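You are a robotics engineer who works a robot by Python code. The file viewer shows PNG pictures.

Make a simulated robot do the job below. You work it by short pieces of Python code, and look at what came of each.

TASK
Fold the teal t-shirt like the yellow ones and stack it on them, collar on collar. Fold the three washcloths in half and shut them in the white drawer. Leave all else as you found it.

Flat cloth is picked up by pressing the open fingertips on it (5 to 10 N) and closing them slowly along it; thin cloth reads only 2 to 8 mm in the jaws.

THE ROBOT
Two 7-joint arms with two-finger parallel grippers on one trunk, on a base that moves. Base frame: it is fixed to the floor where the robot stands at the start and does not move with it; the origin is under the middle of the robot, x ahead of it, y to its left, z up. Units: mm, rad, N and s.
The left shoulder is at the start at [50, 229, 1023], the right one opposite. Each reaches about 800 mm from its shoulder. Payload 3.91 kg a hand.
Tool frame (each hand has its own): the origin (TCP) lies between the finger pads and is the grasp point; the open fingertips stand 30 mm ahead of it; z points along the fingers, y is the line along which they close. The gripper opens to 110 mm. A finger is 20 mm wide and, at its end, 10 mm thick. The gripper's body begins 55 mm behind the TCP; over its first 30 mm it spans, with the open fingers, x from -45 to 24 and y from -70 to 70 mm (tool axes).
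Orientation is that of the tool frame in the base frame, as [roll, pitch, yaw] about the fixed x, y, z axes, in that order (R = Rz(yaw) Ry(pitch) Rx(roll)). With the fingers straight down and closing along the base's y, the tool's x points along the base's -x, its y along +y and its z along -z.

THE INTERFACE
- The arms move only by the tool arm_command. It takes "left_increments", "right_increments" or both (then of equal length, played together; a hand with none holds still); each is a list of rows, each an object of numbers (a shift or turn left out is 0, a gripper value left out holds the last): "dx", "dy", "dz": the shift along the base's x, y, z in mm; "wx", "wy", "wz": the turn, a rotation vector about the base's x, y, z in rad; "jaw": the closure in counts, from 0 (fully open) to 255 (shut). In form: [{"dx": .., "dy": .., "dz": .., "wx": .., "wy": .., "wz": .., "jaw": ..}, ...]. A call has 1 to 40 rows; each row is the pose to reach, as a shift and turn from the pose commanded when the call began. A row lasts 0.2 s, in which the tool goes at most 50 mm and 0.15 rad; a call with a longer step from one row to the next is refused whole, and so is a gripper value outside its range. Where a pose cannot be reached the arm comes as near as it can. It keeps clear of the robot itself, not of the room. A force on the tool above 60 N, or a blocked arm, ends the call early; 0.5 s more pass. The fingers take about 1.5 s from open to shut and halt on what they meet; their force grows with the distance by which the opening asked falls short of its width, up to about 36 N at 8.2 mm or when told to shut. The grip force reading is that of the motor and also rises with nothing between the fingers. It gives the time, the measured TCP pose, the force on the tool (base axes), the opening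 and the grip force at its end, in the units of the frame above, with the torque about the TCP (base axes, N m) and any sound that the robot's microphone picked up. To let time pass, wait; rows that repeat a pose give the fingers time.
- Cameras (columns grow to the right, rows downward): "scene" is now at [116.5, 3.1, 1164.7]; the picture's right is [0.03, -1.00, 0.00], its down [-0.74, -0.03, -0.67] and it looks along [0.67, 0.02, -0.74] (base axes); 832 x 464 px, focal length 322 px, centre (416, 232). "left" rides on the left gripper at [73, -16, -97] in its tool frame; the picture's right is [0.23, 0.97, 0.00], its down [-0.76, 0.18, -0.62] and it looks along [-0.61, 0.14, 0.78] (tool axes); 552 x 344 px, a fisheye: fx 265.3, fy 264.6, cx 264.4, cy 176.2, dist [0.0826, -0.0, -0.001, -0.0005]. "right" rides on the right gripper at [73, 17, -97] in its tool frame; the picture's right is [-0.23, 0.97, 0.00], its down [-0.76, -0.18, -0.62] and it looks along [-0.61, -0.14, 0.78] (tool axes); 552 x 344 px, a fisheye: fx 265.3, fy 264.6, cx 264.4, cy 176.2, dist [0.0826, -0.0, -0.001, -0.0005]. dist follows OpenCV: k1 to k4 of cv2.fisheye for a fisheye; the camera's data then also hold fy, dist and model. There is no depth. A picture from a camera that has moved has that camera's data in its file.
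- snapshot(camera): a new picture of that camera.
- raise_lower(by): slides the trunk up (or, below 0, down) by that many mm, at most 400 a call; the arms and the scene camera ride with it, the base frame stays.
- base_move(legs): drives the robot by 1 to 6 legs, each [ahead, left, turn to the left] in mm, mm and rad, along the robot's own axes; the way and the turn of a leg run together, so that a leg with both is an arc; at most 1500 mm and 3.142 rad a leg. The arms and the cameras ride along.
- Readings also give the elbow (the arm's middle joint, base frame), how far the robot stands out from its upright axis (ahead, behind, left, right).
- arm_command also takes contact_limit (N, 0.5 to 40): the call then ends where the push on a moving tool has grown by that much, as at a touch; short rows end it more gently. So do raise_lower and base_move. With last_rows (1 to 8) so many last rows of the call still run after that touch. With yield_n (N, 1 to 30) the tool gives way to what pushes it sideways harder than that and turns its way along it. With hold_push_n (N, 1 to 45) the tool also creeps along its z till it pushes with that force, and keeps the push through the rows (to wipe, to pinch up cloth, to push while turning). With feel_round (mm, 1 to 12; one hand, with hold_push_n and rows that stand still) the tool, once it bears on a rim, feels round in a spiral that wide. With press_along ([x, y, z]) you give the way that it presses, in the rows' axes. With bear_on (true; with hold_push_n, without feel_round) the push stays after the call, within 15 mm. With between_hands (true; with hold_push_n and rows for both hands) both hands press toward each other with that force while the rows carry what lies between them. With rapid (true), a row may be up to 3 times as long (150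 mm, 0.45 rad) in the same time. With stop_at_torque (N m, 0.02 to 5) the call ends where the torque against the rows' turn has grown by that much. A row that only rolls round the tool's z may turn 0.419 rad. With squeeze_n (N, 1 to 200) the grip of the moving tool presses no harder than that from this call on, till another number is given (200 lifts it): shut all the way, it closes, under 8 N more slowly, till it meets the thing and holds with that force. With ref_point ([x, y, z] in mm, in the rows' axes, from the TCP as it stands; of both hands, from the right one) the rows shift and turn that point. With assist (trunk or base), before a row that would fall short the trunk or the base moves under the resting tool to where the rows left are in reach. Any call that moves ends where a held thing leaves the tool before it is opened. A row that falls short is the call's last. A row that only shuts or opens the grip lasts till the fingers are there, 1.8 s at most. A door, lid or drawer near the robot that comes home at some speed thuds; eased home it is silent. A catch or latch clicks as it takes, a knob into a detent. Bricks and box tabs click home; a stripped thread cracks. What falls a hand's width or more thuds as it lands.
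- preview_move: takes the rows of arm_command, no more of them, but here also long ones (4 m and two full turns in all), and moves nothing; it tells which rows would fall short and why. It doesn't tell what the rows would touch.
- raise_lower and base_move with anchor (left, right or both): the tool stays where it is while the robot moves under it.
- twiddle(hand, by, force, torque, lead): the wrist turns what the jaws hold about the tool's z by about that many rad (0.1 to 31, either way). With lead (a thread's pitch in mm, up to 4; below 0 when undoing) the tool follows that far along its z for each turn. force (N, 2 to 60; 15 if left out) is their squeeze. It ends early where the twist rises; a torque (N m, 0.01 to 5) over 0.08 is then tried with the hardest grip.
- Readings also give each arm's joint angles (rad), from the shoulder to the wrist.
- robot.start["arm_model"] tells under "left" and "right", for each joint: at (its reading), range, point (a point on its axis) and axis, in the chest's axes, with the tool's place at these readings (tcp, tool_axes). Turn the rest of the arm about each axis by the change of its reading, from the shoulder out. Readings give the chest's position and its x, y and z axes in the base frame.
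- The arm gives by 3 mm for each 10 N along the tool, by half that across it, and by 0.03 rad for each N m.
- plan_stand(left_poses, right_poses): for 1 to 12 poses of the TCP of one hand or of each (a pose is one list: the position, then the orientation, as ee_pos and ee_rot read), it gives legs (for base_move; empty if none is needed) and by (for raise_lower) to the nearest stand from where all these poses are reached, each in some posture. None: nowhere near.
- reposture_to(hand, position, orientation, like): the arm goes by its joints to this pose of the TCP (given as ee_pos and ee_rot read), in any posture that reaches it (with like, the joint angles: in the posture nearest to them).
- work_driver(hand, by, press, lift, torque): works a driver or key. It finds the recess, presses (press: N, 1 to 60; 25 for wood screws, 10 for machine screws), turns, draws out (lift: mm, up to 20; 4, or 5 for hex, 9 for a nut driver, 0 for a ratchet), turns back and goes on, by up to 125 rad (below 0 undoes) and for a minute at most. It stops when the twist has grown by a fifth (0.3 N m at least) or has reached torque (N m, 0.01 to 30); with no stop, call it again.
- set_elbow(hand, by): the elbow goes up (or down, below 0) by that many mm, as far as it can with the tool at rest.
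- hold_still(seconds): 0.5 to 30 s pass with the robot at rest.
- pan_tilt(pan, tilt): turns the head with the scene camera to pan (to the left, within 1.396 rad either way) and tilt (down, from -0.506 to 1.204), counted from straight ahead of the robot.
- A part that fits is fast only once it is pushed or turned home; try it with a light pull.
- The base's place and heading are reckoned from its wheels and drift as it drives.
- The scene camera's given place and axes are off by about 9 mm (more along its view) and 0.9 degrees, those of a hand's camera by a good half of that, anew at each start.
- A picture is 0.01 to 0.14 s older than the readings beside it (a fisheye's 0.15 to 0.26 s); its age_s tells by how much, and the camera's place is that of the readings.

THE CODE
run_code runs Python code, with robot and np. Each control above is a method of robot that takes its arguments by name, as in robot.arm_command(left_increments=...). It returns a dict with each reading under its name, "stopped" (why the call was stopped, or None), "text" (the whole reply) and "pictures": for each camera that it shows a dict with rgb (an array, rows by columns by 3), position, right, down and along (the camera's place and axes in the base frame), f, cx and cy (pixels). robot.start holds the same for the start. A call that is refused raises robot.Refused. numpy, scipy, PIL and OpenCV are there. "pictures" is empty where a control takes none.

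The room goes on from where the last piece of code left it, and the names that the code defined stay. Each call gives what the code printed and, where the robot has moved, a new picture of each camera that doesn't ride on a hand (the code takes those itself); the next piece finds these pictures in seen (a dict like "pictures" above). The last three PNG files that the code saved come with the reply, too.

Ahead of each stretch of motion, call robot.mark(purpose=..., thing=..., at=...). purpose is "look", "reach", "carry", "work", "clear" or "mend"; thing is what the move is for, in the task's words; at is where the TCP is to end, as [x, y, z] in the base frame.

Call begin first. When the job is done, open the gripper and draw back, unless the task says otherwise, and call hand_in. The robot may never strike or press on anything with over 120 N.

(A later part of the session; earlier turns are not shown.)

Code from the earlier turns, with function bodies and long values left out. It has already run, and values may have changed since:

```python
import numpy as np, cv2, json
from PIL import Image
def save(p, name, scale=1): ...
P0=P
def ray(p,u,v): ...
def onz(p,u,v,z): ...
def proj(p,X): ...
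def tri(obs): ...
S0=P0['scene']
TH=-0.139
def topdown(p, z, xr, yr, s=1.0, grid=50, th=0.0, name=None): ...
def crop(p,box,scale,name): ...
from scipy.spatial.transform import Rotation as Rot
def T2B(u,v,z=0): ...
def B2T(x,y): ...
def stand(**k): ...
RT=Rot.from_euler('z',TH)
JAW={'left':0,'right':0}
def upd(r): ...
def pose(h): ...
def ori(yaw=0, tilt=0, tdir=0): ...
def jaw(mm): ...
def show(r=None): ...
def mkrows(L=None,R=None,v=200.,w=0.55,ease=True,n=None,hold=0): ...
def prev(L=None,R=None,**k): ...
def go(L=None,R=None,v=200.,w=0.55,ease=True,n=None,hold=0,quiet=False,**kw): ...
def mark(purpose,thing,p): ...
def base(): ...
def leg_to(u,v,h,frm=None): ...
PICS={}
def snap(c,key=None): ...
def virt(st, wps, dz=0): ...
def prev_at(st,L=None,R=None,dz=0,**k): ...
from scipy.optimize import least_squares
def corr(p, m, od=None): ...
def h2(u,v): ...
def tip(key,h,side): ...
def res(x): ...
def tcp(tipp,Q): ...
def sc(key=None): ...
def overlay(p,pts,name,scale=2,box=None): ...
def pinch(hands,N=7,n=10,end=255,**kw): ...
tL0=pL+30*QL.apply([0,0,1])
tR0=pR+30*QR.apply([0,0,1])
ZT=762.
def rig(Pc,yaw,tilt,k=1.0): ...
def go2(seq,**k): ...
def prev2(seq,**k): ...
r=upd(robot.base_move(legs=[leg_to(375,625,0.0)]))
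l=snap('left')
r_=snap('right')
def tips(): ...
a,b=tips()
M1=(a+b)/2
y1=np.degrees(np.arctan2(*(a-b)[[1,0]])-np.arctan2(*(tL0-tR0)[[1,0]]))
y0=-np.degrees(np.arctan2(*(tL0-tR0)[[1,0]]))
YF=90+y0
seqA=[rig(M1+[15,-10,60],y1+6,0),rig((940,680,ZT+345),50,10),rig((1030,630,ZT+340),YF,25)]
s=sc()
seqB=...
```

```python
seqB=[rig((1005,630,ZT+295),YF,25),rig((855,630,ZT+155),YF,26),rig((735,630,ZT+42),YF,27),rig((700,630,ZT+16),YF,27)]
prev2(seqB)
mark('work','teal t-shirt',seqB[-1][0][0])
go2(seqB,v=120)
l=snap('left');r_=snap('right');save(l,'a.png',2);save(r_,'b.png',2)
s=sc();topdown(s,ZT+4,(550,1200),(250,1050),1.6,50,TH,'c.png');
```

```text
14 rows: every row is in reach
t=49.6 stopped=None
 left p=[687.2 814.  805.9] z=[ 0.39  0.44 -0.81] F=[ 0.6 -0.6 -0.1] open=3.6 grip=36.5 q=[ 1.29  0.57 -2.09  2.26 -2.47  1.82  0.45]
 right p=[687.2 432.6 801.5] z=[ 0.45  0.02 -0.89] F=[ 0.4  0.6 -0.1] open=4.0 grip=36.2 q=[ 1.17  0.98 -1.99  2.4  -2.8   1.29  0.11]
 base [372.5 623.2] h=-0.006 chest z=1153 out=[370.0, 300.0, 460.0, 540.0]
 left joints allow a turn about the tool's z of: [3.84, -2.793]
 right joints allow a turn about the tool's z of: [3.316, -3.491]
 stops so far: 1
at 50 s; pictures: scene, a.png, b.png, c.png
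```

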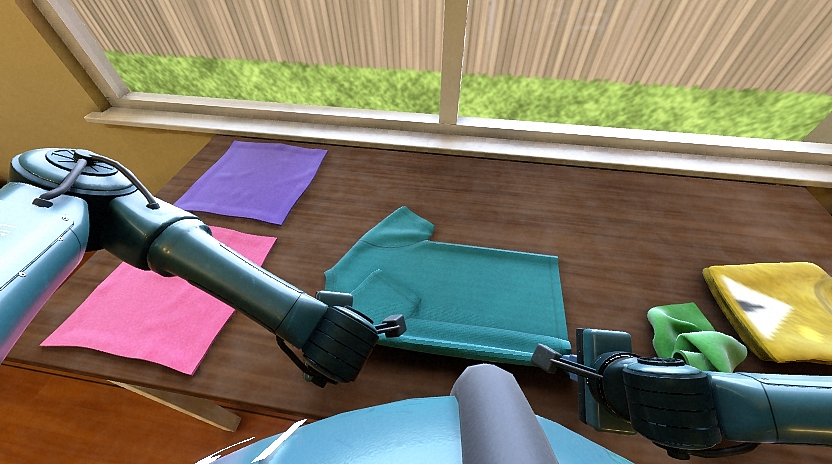

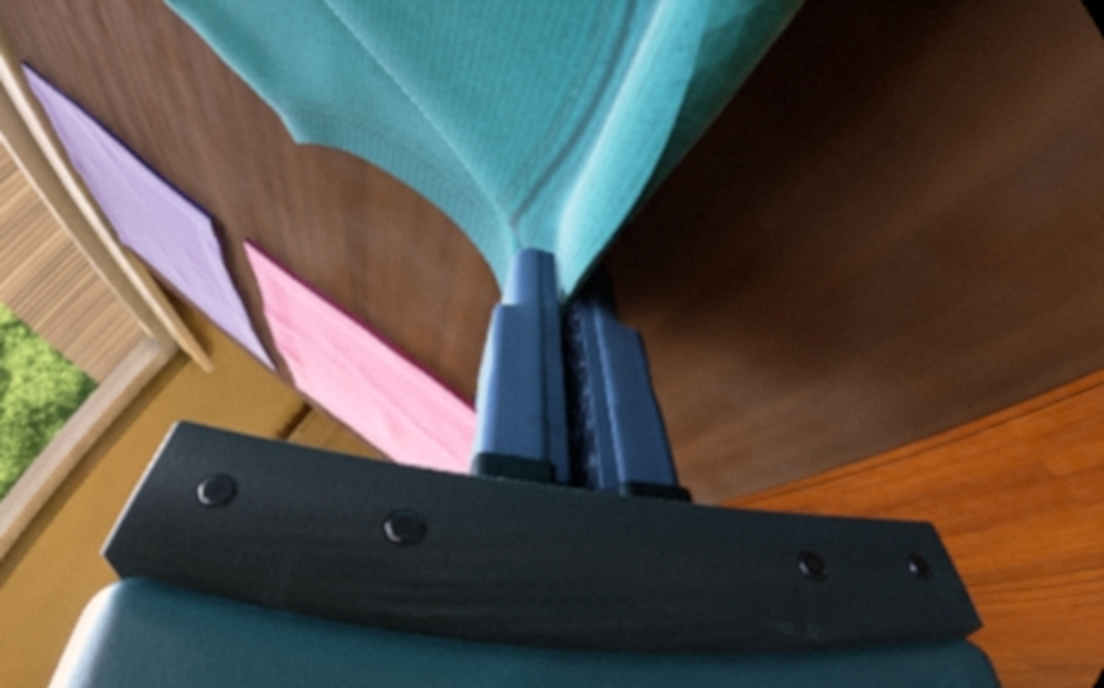

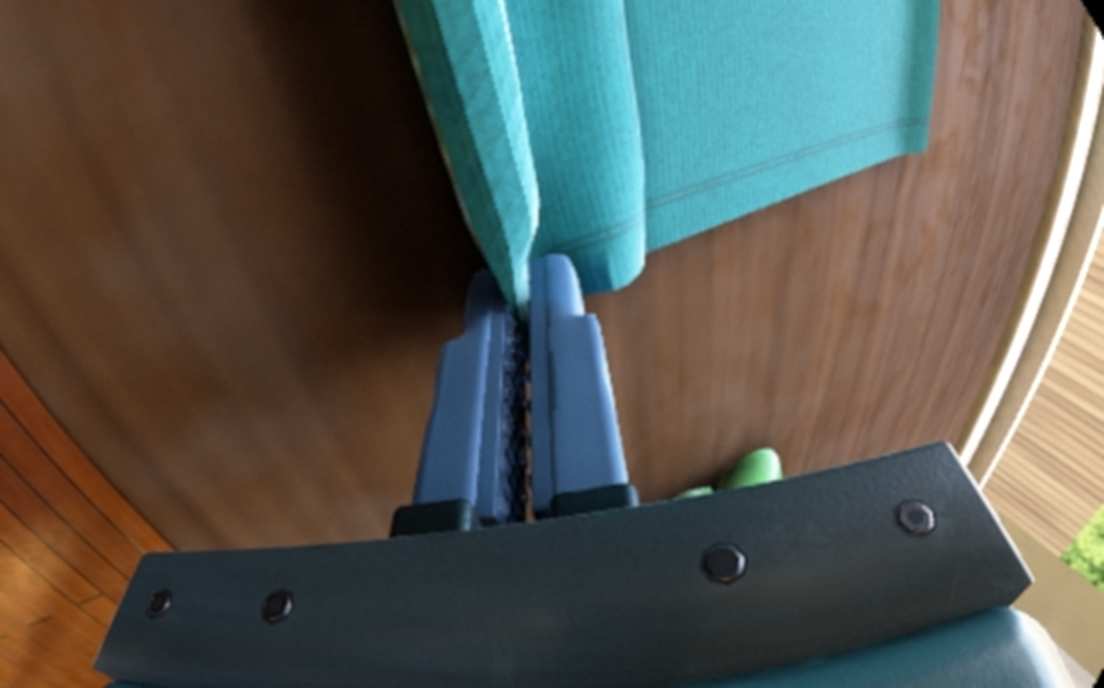

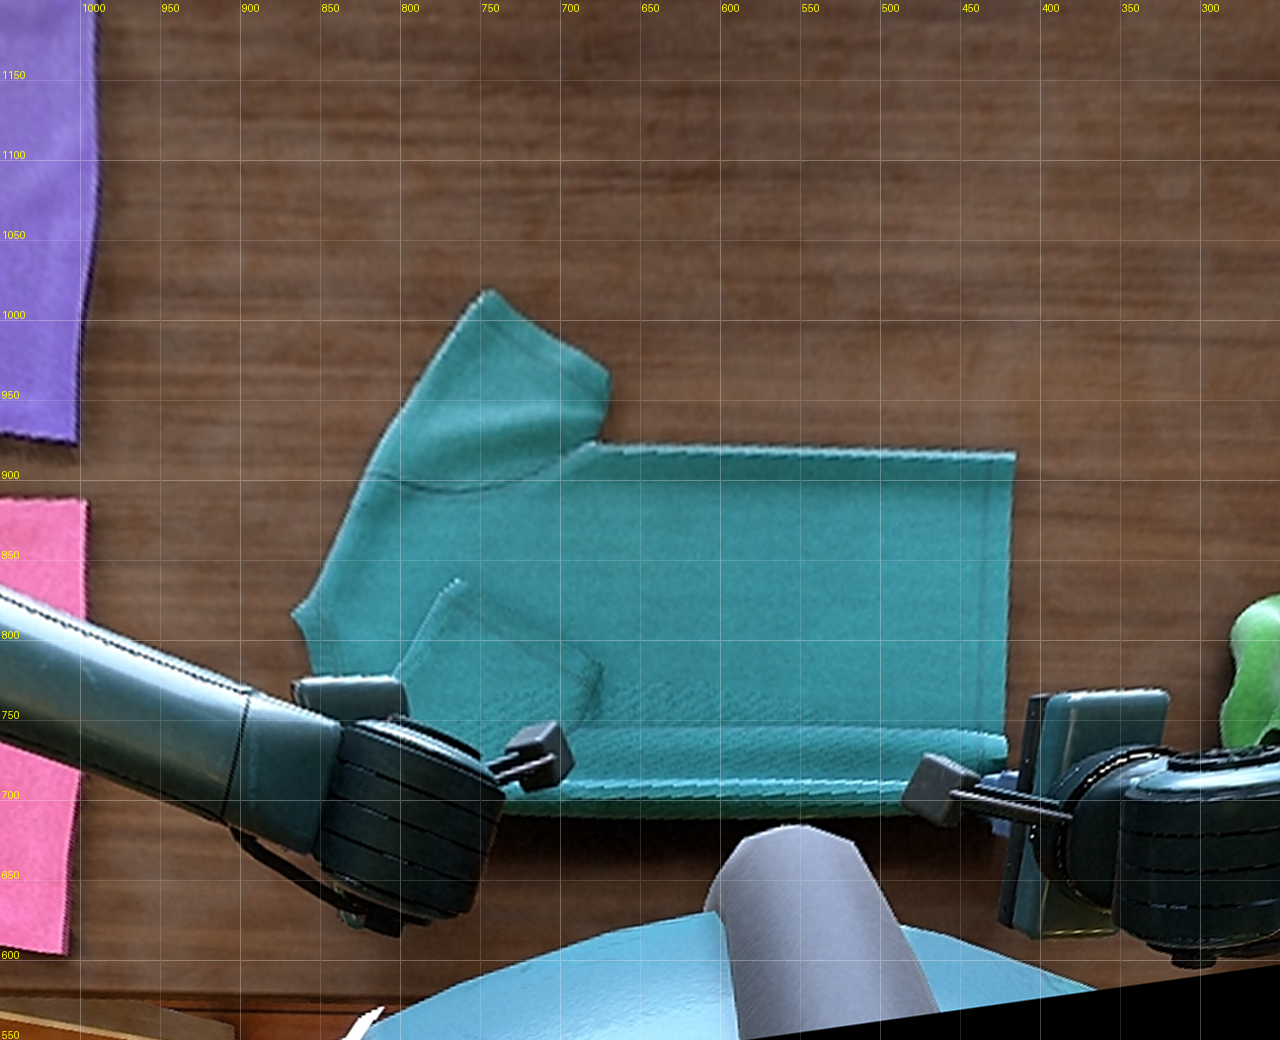

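```python
pL,Ql=pose('left');pR,Qr=pose('right')
Lw=[(pL+[-10,0,3],Ql,jaw(22)),(pL+[-22,8,12],Ql,jaw(30)),(pL+[-22,45,45],Ql,jaw(36)),(pL+[20,100,90],ori(80,15,45),jaw(44))]
Rw=[(pR+[-10,0,3],Qr,jaw(22)),(pR+[-20,-8,12],ori(-90,24,0),jaw(30)),(pR+[-18,-40,45],ori(-90,20,0),jaw(36)),(pR+[30,-60,90],ori(-90,10,0),jaw(44))]
prev(Lw,Rw)
mark('clear','teal t-shirt',Lw[-1][0])
go(Lw[:2],Rw[:2],v=25,ease=False,quiet=True)
go(Lw[2:],Rw[2:],v=130)
s=sc('s5');topdown(s,ZT+4,(600,1100),(350,950),2.4,50,TH,'c.png');
crop(s,(300,190,620,400),5,'a.png')
```

```text
9 rows: left hand would fall short: row 4, 5, 6 (row 4: joint 4 at its end (1 is at the shoulder); short by 5.0 mm and 0.017 rad; another posture of the arm reaches the last pose; with assist the robot looks for a place from which the rows are in reach)
right hand would fall short: row 3, 4 (row 3: joint 4 at its end (1 is at the shoulder); short by 8.0 mm and 0.017 rad; another posture of the arm reaches the last pose; with assist the robot looks for a place from which the rows are in reach)
t=53.4 stopped=None
 left p=[664.5 857.2 850.1] z=[ 0.39  0.44 -0.81] F=[ 0.3 -0.2 -0.2] open=35.6 grip=0.1 q=[ 1.42  0.75 -2.15  2.48 -2.46  1.84  0.45]
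 right p=[669.4 399.2 837.2] z=[ 0.36  0.   -0.93] F=[ 0.1  0.3 -0.2] open=36.8 grip=0.2 q=[ 1.27  1.16 -1.94  2.51 -2.56  1.28 -0.02]
 base [372.5 623.2] h=-0.006 chest z=1153 out=[350.0, 300.0, 500.0, 570.0]
 right hand out of reach, approached as far as the arm can: row 3 (row 3: joint 4 at its end (1 is at the shoulder); short by 10.0 mm and 0.017 rad)
 left joints allow a turn about the tool's z of: [3.665, -2.793]
 right joints allow a turn about the tool's z of: [3.142, -3.316]
 stops so far: 1
at 53 s; pictures: scene, c.png, a.png
```

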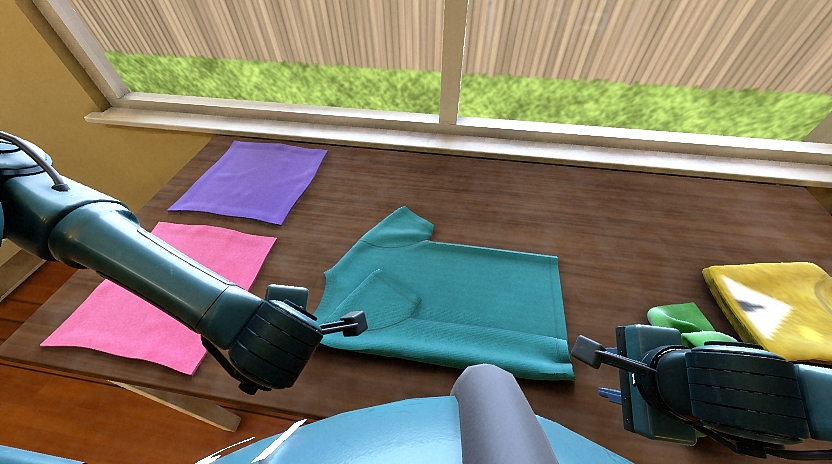

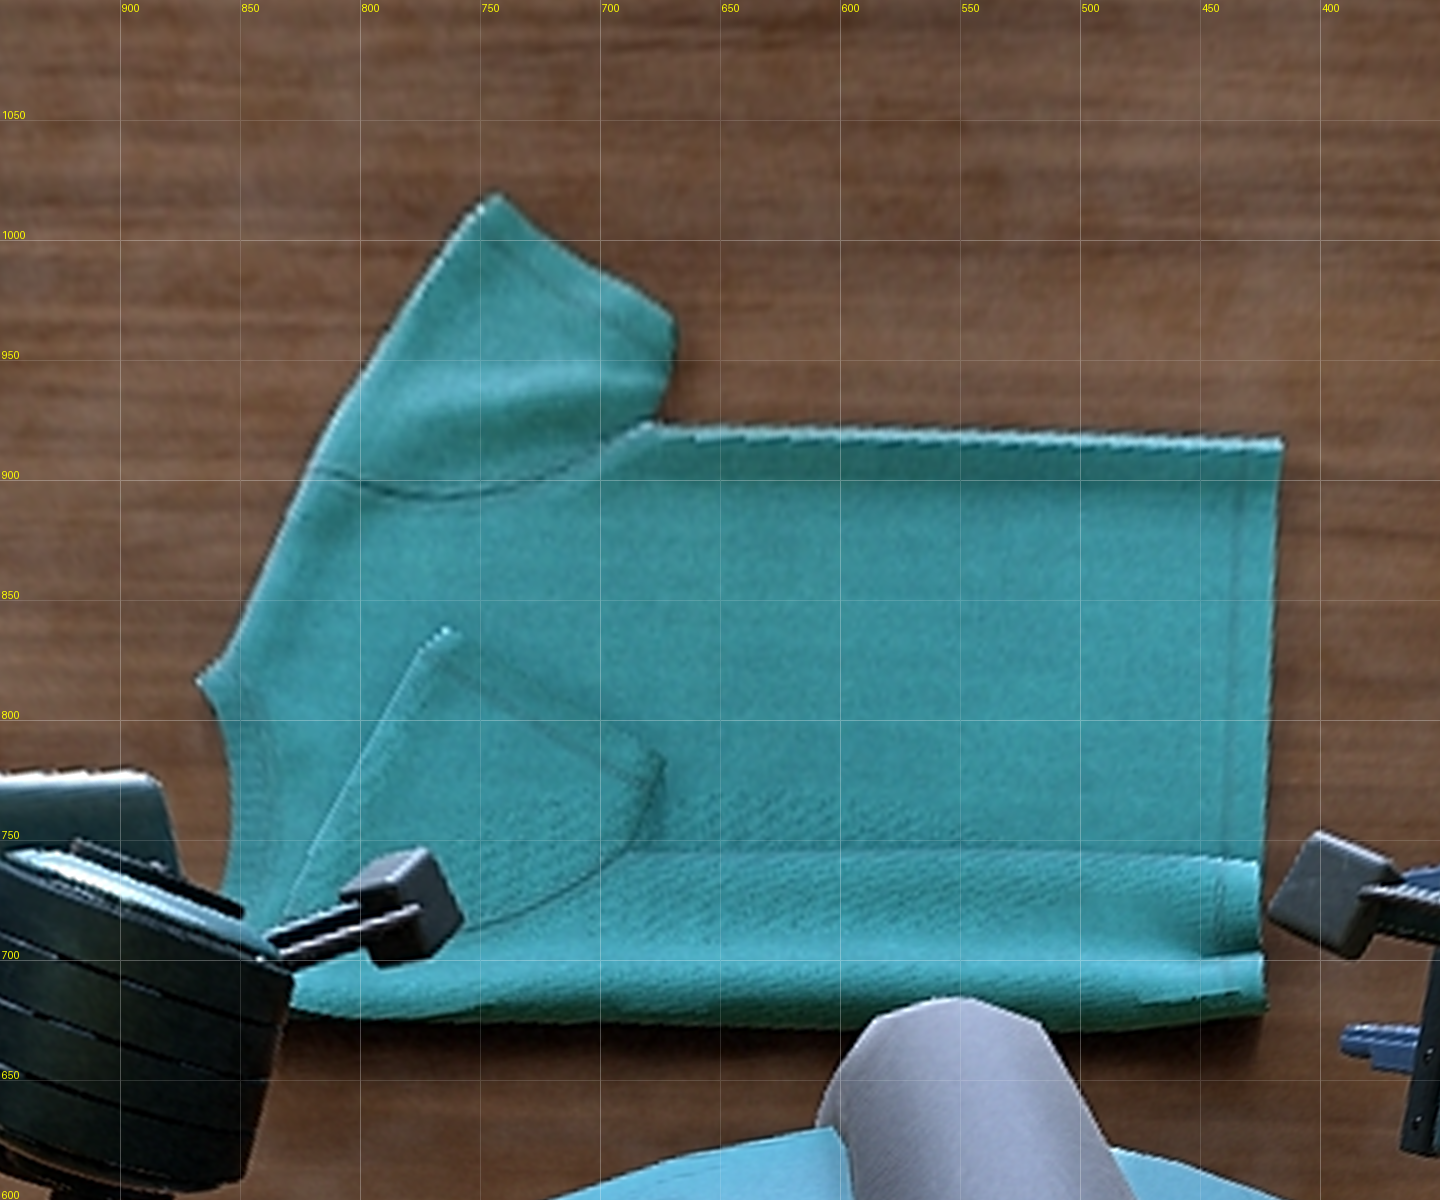

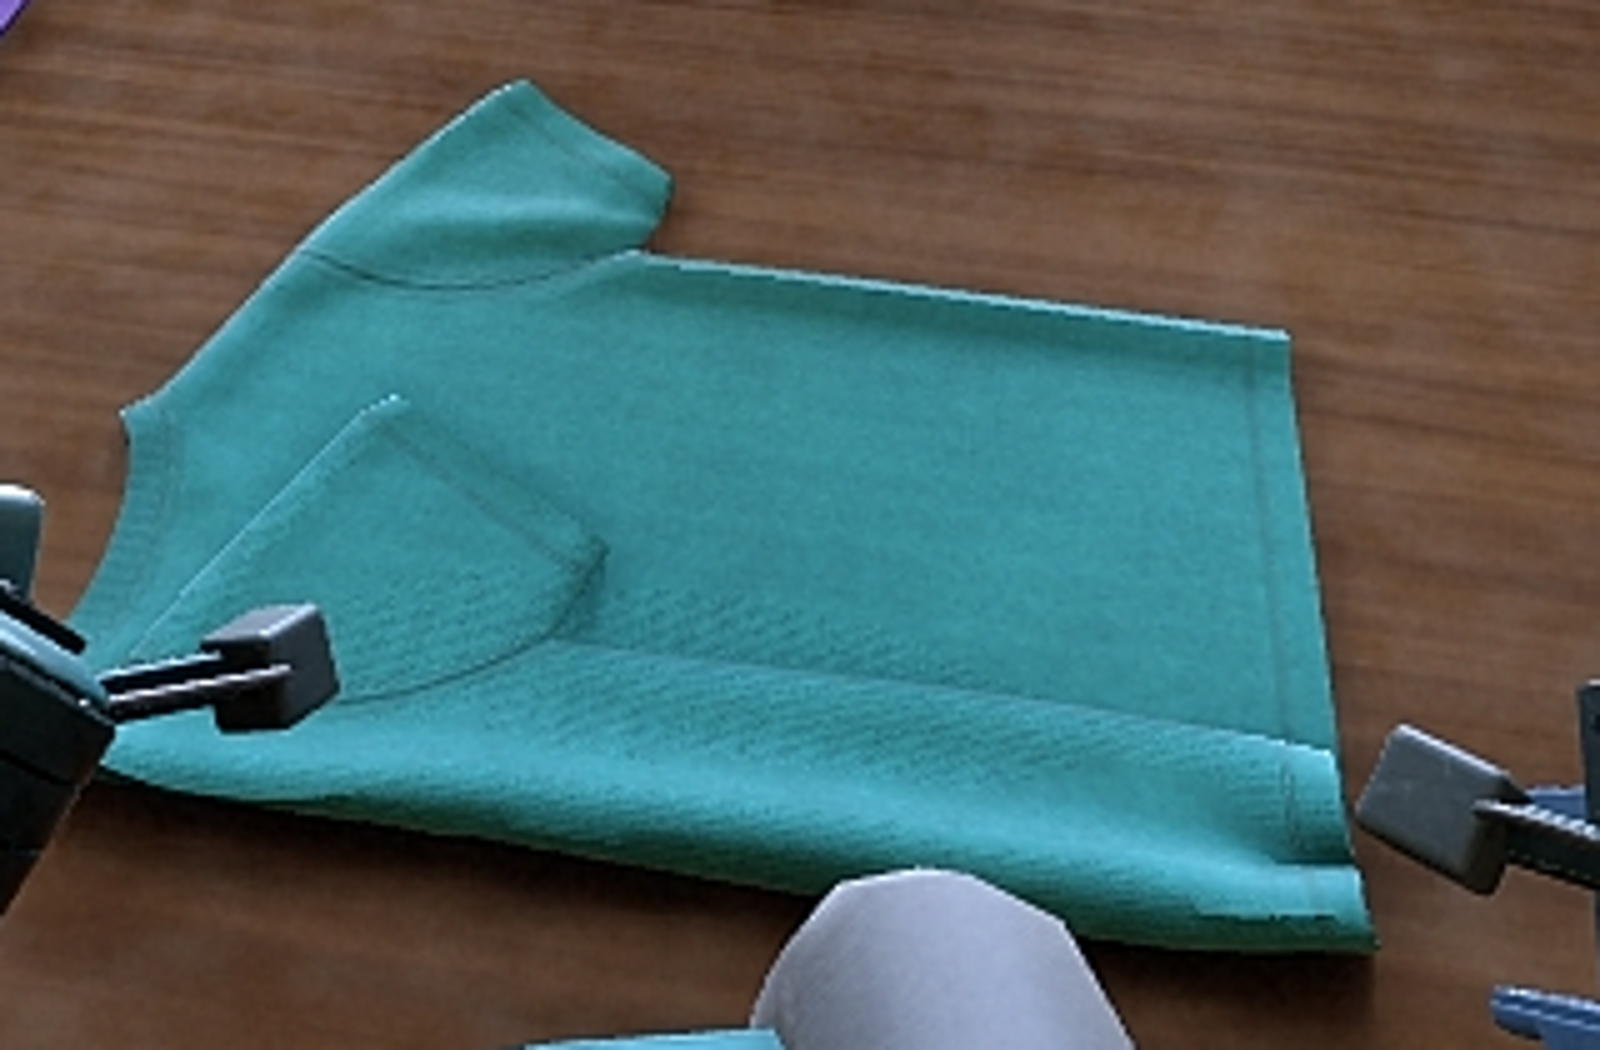

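```python
l=snap('left');r_=snap('right')
def upright(p,name,scale=3):
    Image.fromarray(p['rgb'][::-1,::-1].copy()).resize((552*scale,344*scale),Image.BICUBIC).save(name)
upright(l,'a.png');upright(r_,'b.png')
```

```text
at 53 s; pictures: a.png, b.png
```

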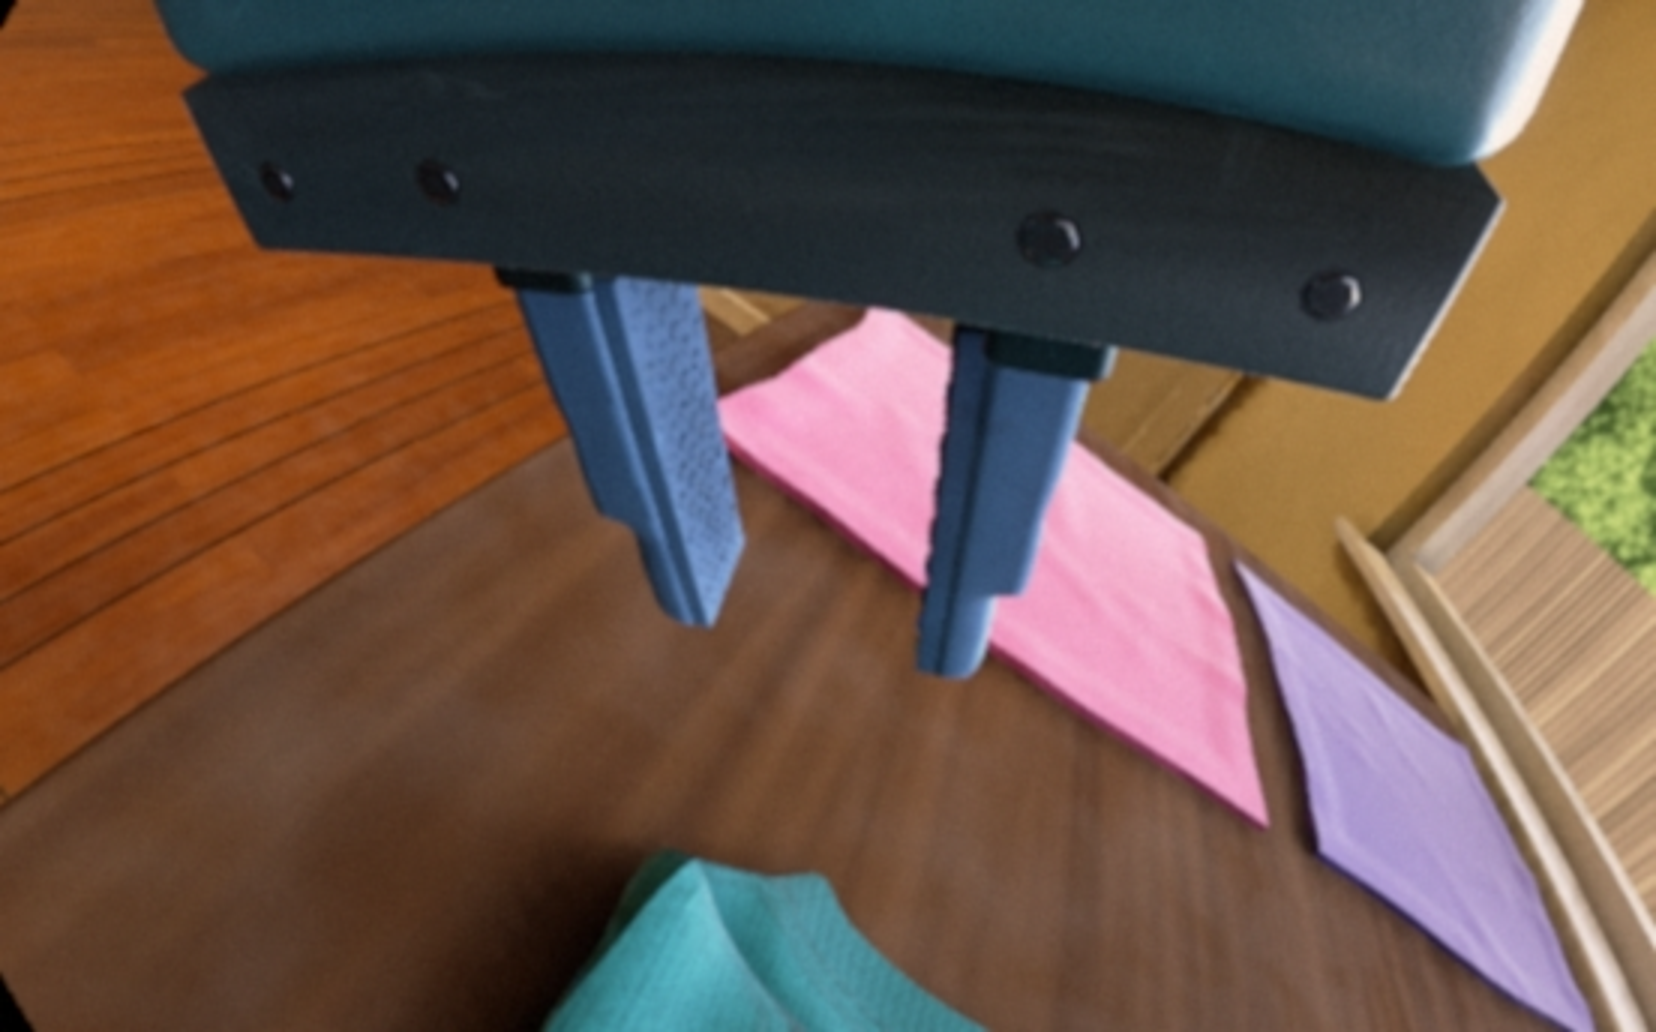

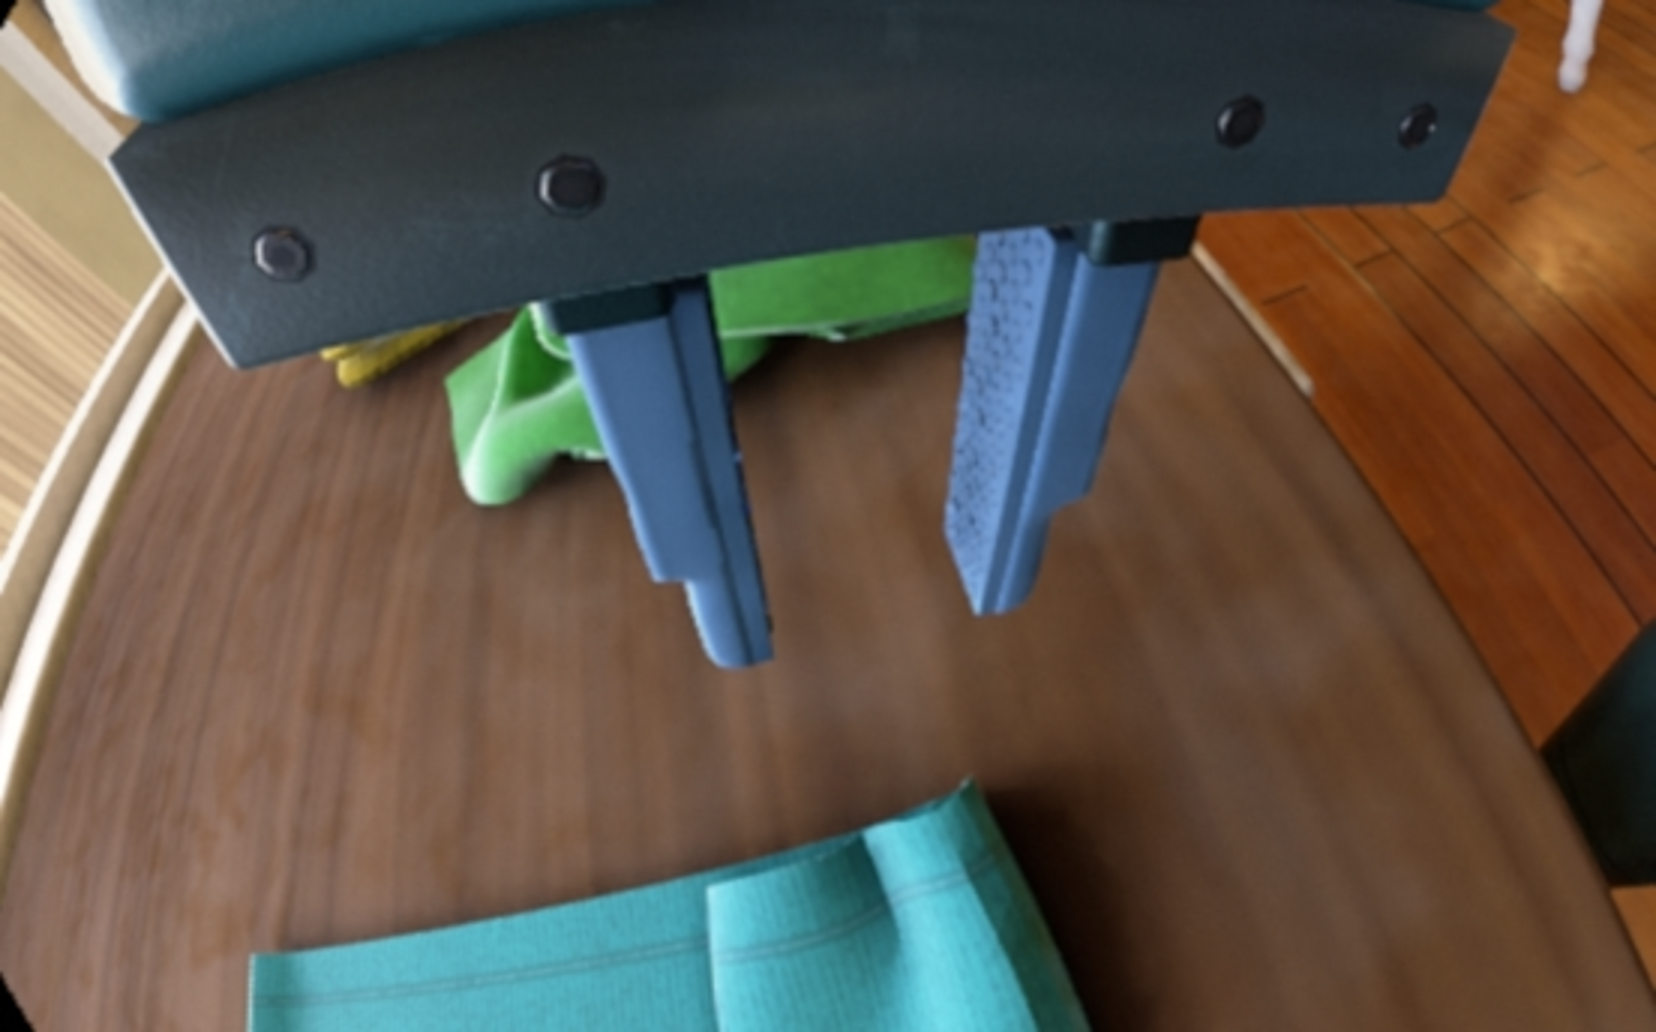

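```python
HO={'left':[(P0['left'],110,10,-1,(350,215)),(P0['left'],110,10,1,(750,298)),(P0['left'],110,-10,1,(721,348)),(PICS['l1'],61.6,10,-1,(441,232)),(PICS['l1'],61.6,10,1,(675,281)),(PICS['l1'],61.6,-10,1,(651,332))],
'right':[(P0['right'],110,10,-1,(325,310)),(P0['right'],110,-10,-1,(353,360)),(P0['right'],110,10,1,(736,224)),(P0['right'],110,-10,1,(738,283)),(PICS['r1'],61.6,10,-1,(402,290)),(PICS['r1'],61.6,-10,-1,(426,343)),(PICS['r1'],61.6,10,1,(643,238))]}
P0['left']['st']=P0['right']['st']=S0['st']
MH={}
for h in HO:
    def rs(x):
        r=[x[:3]/[2.5,2.5,4],x[3:6]/0.005,[x[6]/2]]
        for p,o,xx,sd_,uv in HO[h]:
            X=np.array(p['st'][h+'_ee_pos'])+Rot.from_euler('xyz',p['st'][h+'_ee_rot']).apply([xx,sd_*(o+x[6])/2,30])
            r.append((proj(corr(p,x[:6]),X)[0]-h2(*uv))/1.0)
        return np.concatenate(r)
    s_=least_squares(rs,np.zeros(7));MH[h]=s_.x[:6];print(h,s_.x[:3],np.degrees(s_.x[3:6]).round(2).tolist(),s_.x[6],s_.cost,s_.fun[7:])
def hc(h,key=None): return corr(snap(h,key),MH[h])
def ok(L=None,R=None,**k):
    o=mkrows(L,R,**k); n=len(next(iter(o.values())))
    if n>40: o={h:[x[i] for i in np.linspace(0,n-1,40).round().astype(int)] for h,x in o.items()}
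    t=robot.preview_move(**o)['text']
    good=t.startswith('every row is in reach')
    if not good: print(n,'rows:',t)
    return good
def W(tipp,Q,j=None): return (tcp(tipp,Q),Q,j)
QL2=ori(56,15,56);QR2=ori(-90,4,180)
Lw=[W((800,840,ZT+75),ori(75,25,45),jaw(40)),W((965,726,ZT+45),QL2),W((971,722,ZT+25),QL2)]
Rw=[W((780,400,ZT+70),ori(-90,10,0),jaw(34)),W((903,430,ZT+45),QR2),W((909,431,ZT+25),QR2)]
Lf=[W((954,733,ZT+6),QL2),W((915,733,ZT+70),ori(70,15,45)),W((850,733,ZT+90),ori(90,18,30)),W((790,733,ZT+65),ori(110,25,30)),W((757,733,ZT+20),ori(124,30,34))]
Rf=[W((892,431,ZT+3),QR2),W((878,431,ZT+30),ori(-90,3,0)),W((850,431,ZT+44),ori(-90,14,0)),W((823,431,ZT+36),ori(-90,25,0)),W((807,431,ZT+16),ori(-90,33,0))]
print(ok(Lw,Rw),ok(Lw+Lf,Rw+Rf))
```

```text
left [-6.7 -1.7 -0.1] [-0.03, -0.25, 0.15] 3.3506894194117156 8.713767984482976 [ 0.4 -0.4 -0.1 -0.7  0.3  0.6 -0.1 -0.5 -0.4 -0.7 -0.8  1.8]
right [ 0.5 -4.4  2.6] [0.08, -0.11, 0.2] 4.371549272971973 13.817378954788671 [-1.  -1.9 -0.6 -0.4 -0.8 -1.7 -1.2  1.2  0.9  0.   1.1  1.6  1.4  0.8]
True True
at 53 s; pictures: scene
```

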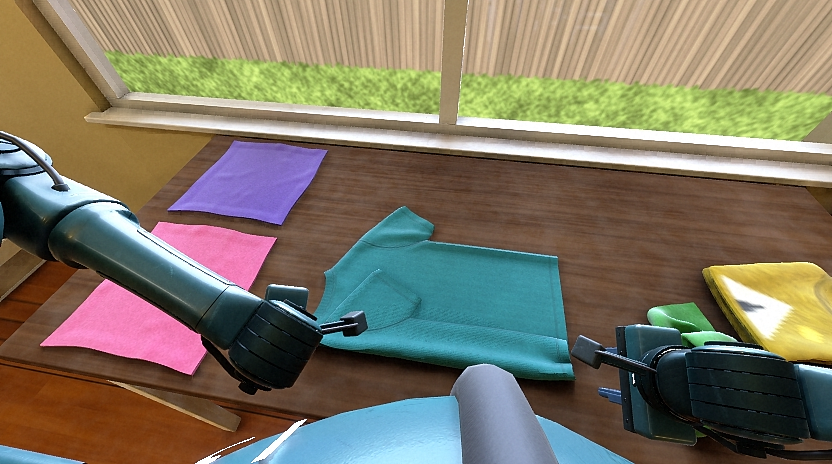

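```python
mark('reach','teal t-shirt',Lw[-1][0])
go(Lw,Rw,v=180)
print(tips())
l=hc('left');r_=hc('right')
def td(p,c,z,half=70,s=5,grid=10): return topdown(p,z,(c[0]-half,c[0]+half),(c[1]-half,c[1]+half),s,grid,TH)
Image.fromarray(np.hstack([td(l,(970,715),ZT+4,80),td(r_,(900,440),ZT+4,80)])).save('c.png')
Image.fromarray(np.hstack([l['rgb'],r_['rgb']])).resize((1656,516),Image.BICUBIC).save('a.png')
```

```text
t=56.4 stopped=None
 left p=[967.4 715.3 815.4] z=[ 0.14  0.21 -0.97] F=[ 0.1  0.  -0.4] open=40.8 grip=0.0 q=[ 1.42  0.1  -1.9   0.89 -1.73  1.28 -1.28]
 right p=[911.5 431.  816.9] z=[-0.07 -0.   -1.  ] F=[-0.1  0.1 -0.3] open=34.8 grip=0.2 q=[ 1.39  0.5  -1.76  1.2  -1.58  1.31 -0.87]
 base [372.5 623.2] h=-0.006 chest z=1153 out=[650.0, 300.0, 320.0, 430.0]
 left joints allow a turn about the tool's z of: [1.745, -4.363]
 right joints allow a turn about the tool's z of: [3.84, -2.094]
 stops so far: 1
[array([971.7, 721.8, 786.4]), array([909.4, 430.9, 787. ])]
at 56 s; pictures: scene, c.png, a.png
```

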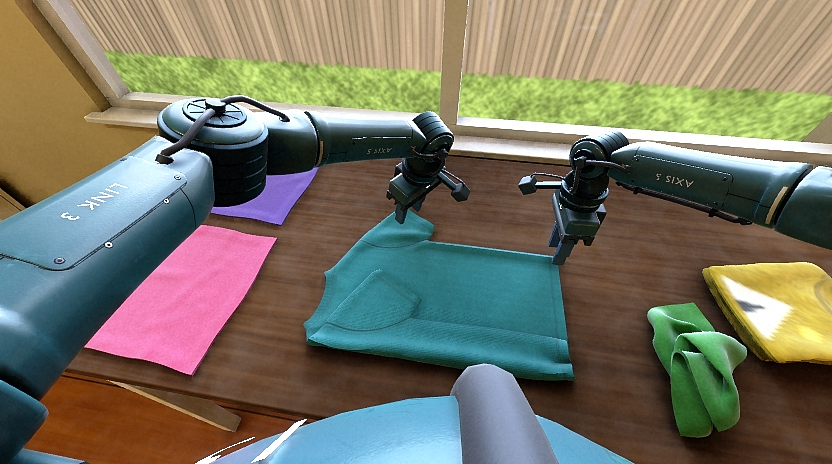

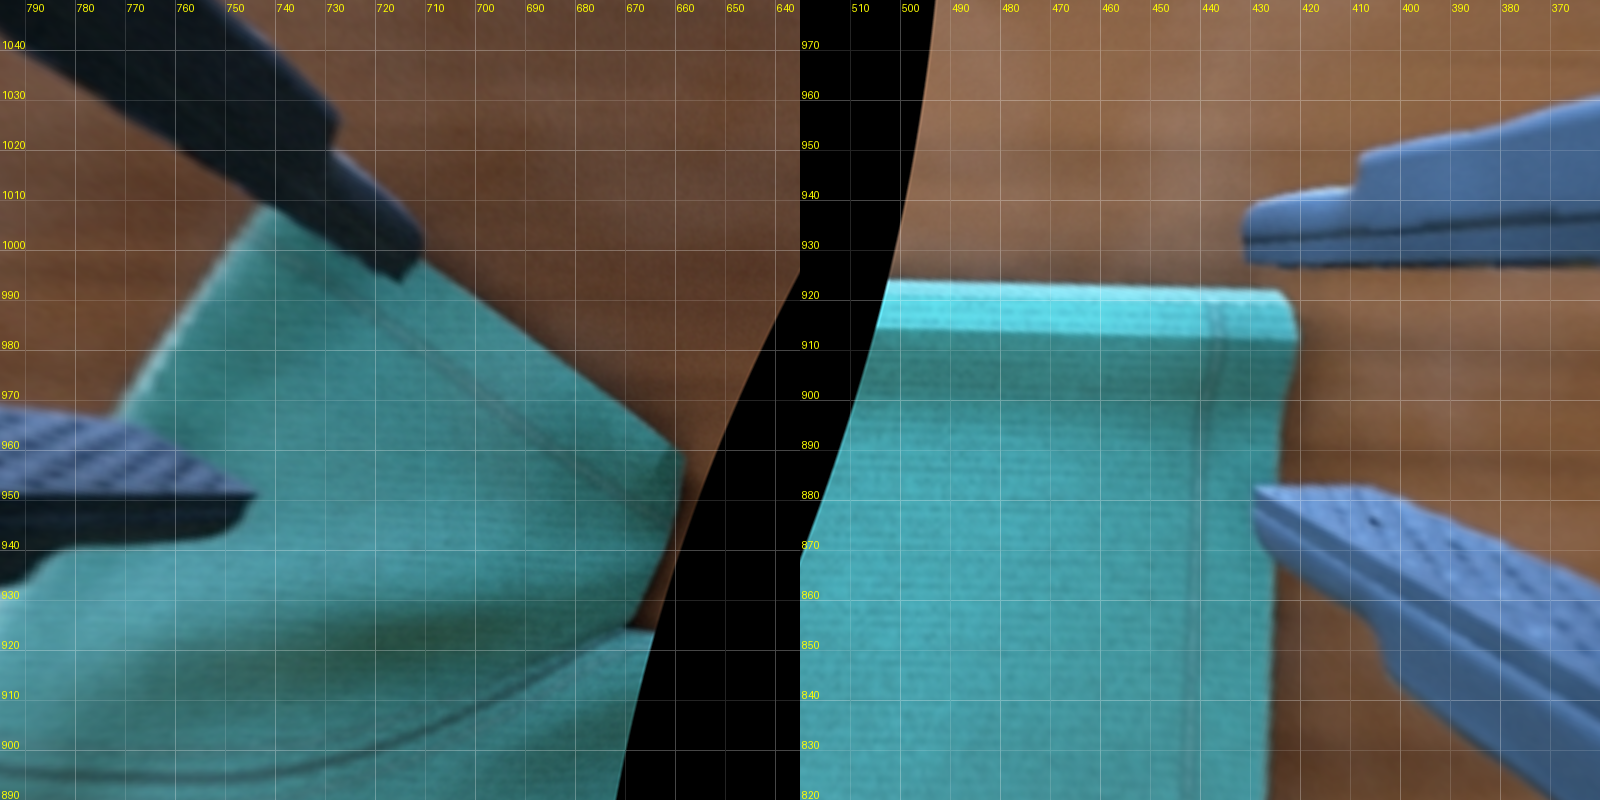

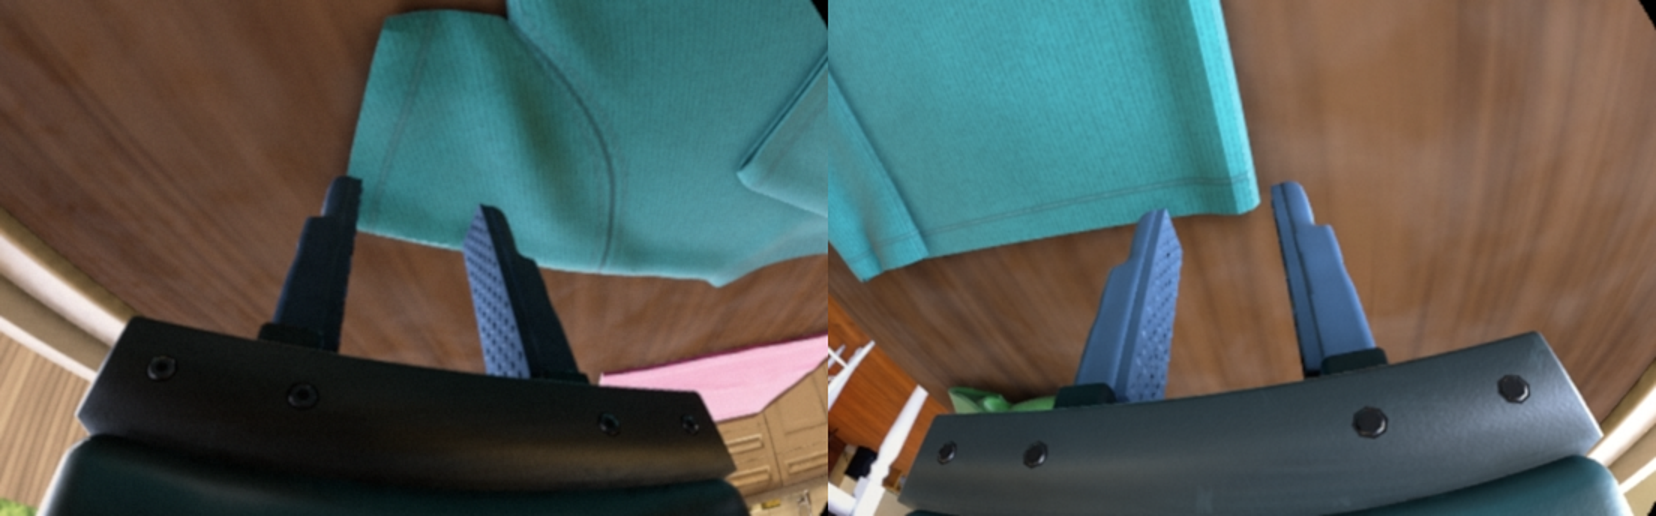

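```python
Lw=[W((966,717,ZT+14),QL2),W((965.5,717,ZT+7),QL2)];Rw=[W((911,437,ZT+13),QR2),W((911,437,ZT+5.5),QR2)]
mark('reach','teal t-shirt',Lw[-1][0])
go(Lw,Rw,v=35,ease=False,quiet=True)
def pinch2(sh,N=7,n=6,**kw):
    # sh: hand -> shift (table frame) made while closing
    o={}
    for h,d in sh.items():
        d=RT.apply(np.r_[d[:2],0.]); j0=JAW[h]
        js=np.r_[j0,np.linspace(j0,jaw(12),n+1)[1:],255,255,255,255]
        fr=np.clip((js-j0)/(jaw(4)-j0),0,1)
        o[h+'_increments']=[{'dx':float(d[0]*f),'dy':float(d[1]*f),'jaw':int(round(j))} for j,f in zip(js,fr)]
    r=upd(robot.arm_command(hold_push_n=N,press_along=[0,0,-1],**o,**kw))
    for h in sh: JAW[h]=255
    show(r);return r
mark('work','teal t-shirt',Lw[-1][0]+[-15,11,-3])
pinch2({'left':(-15,11),'right':(-15,0)},n=5)
print(tips())
l=hc('left');r_=hc('right')
def both(l,r_,name='a.png',sc_=1.5): Image.fromarray(np.hstack([l['rgb'],r_['rgb']])).resize((int(1104*sc_),int(344*sc_)),Image.BICUBIC).save(name)
save(l,'a.png',2);save(r_,'b.png',2)
```

```text
t=59.6 stopped=None
 left p=[946.6 720.7 794.2] z=[ 0.15  0.22 -0.96] F=[ 1.7 -1.6  7.2] open=4.0 grip=8.5 q=[ 1.41  0.15 -1.93  1.01 -1.78  1.25 -1.18]
 right p=[899.  437.7 795.8] z=[-0.07  0.01 -1.  ] F=[2.  0.3 6.6] open=3.2 grip=9.1 q=[ 1.35  0.51 -1.77  1.23 -1.6   1.27 -0.83]
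 base [372.5 623.2] h=-0.006 chest z=1153 out=[630.0, 300.0, 340.0, 430.0]
 left joints allow a turn about the tool's z of: [1.745, -4.189]
 right joints allow a turn about the tool's z of: [3.84, -2.094]
 stops so far: 1
[array([951.2, 727.2, 765.3]), array([897. , 437.8, 765.9])]
at 60 s; pictures: scene, a.png, b.png
```

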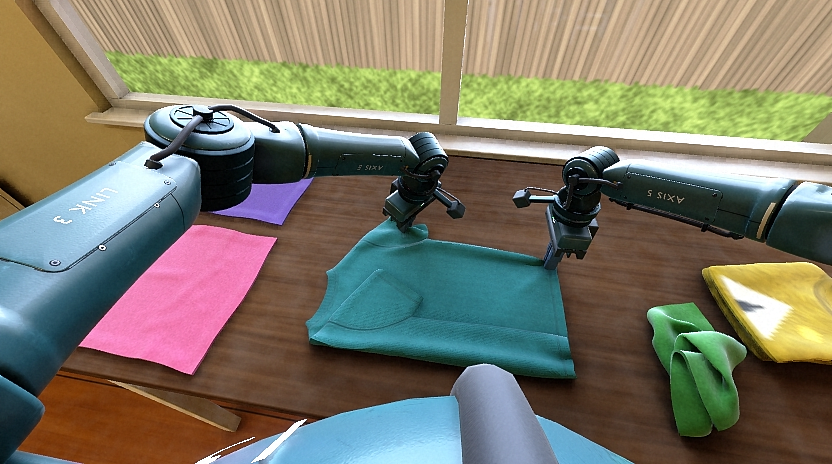

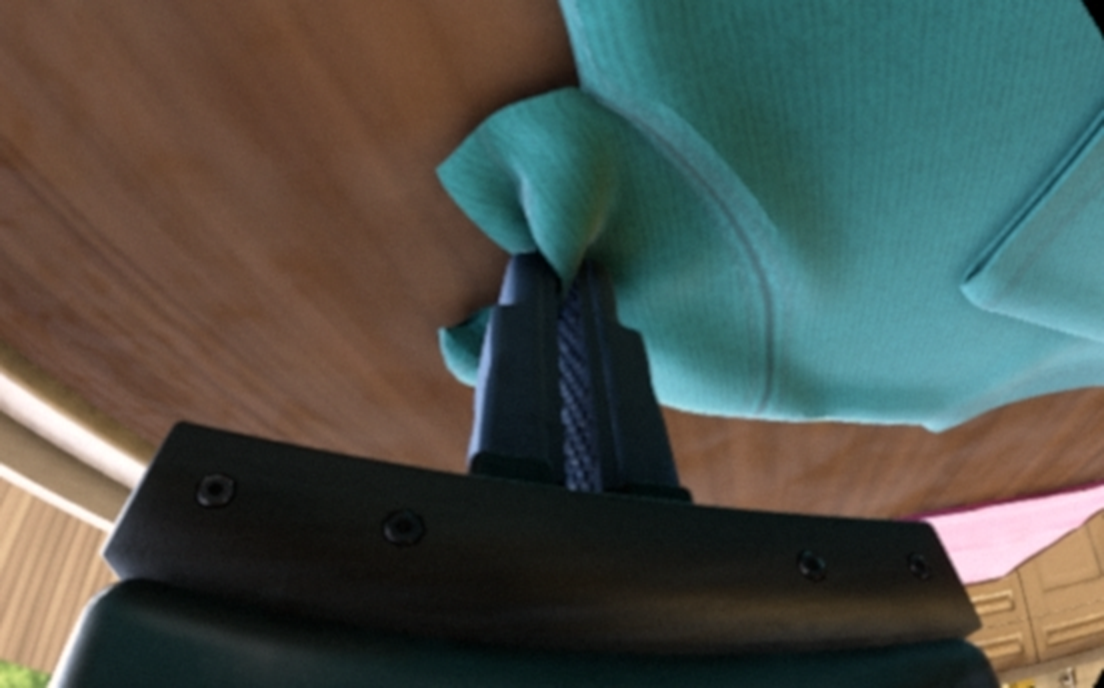

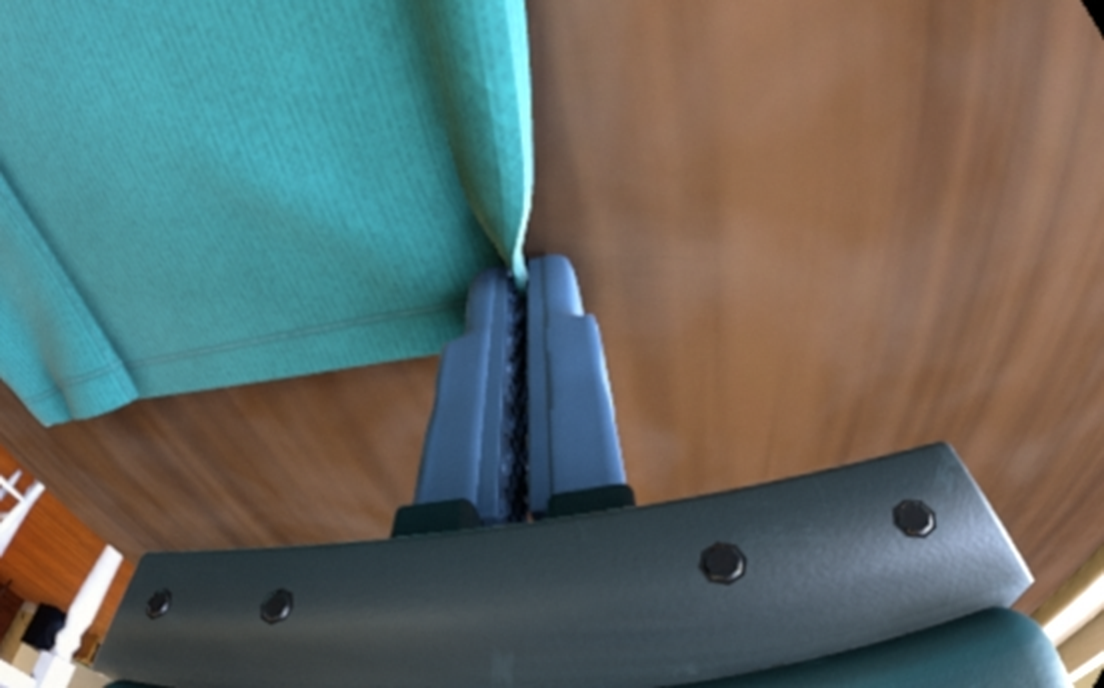

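```python
Lf=[W((950,727,ZT+8),QL2),W((922,729,ZT+60),ori(68,15,48)),W((860,731,ZT+84),ori(90,18,30)),W((797,732,ZT+64),ori(110,25,30)),W((762,733,ZT+24),ori(122,30,34))]
Rf=[W((896,438,ZT+8),QR2),W((884,438,ZT+28),ori(-90,3,0)),W((857,439,ZT+39),ori(-90,14,0)),W((830,439,ZT+33),ori(-90,25,0)),W((812,440,ZT+19),ori(-90,33,0))]
assert ok(Lf,Rf)
mark('work','teal t-shirt',Lf[-1][0])
go(Lf,Rf,v=80,w=0.45)
l=hc('left');r_=hc('right');both(l,r_)
s=sc();topdown(s,ZT+8,(600,1000),(350,950),2.4,50,TH,'c.png');
```

```text
t=63.9 stopped=None
 left p=[748.7 726.1 808.4] z=[ 0.42  0.28 -0.87] F=[ 0.6 -0.3 -0.2] open=4.0 grip=8.4 q=[ 1.36  0.39 -2.    2.04 -2.35  1.62  0.81]
 right p=[794.2 439.1 802.2] z=[ 0.54 -0.01 -0.84] F=[0.1 0.1 0. ] open=3.0 grip=7.7 q=[ 1.27  0.85 -1.93  2.12 -2.7   1.17  0.06]
 base [372.5 623.2] h=-0.006 chest z=1152 out=[450.0, 300.0, 400.0, 520.0]
 left joints allow a turn about the tool's z of: [4.189, -2.618]
 right joints allow a turn about the tool's z of: [3.491, -3.491]
 stops so far: 1
at 64 s; pictures: scene, a.png, c.png
```

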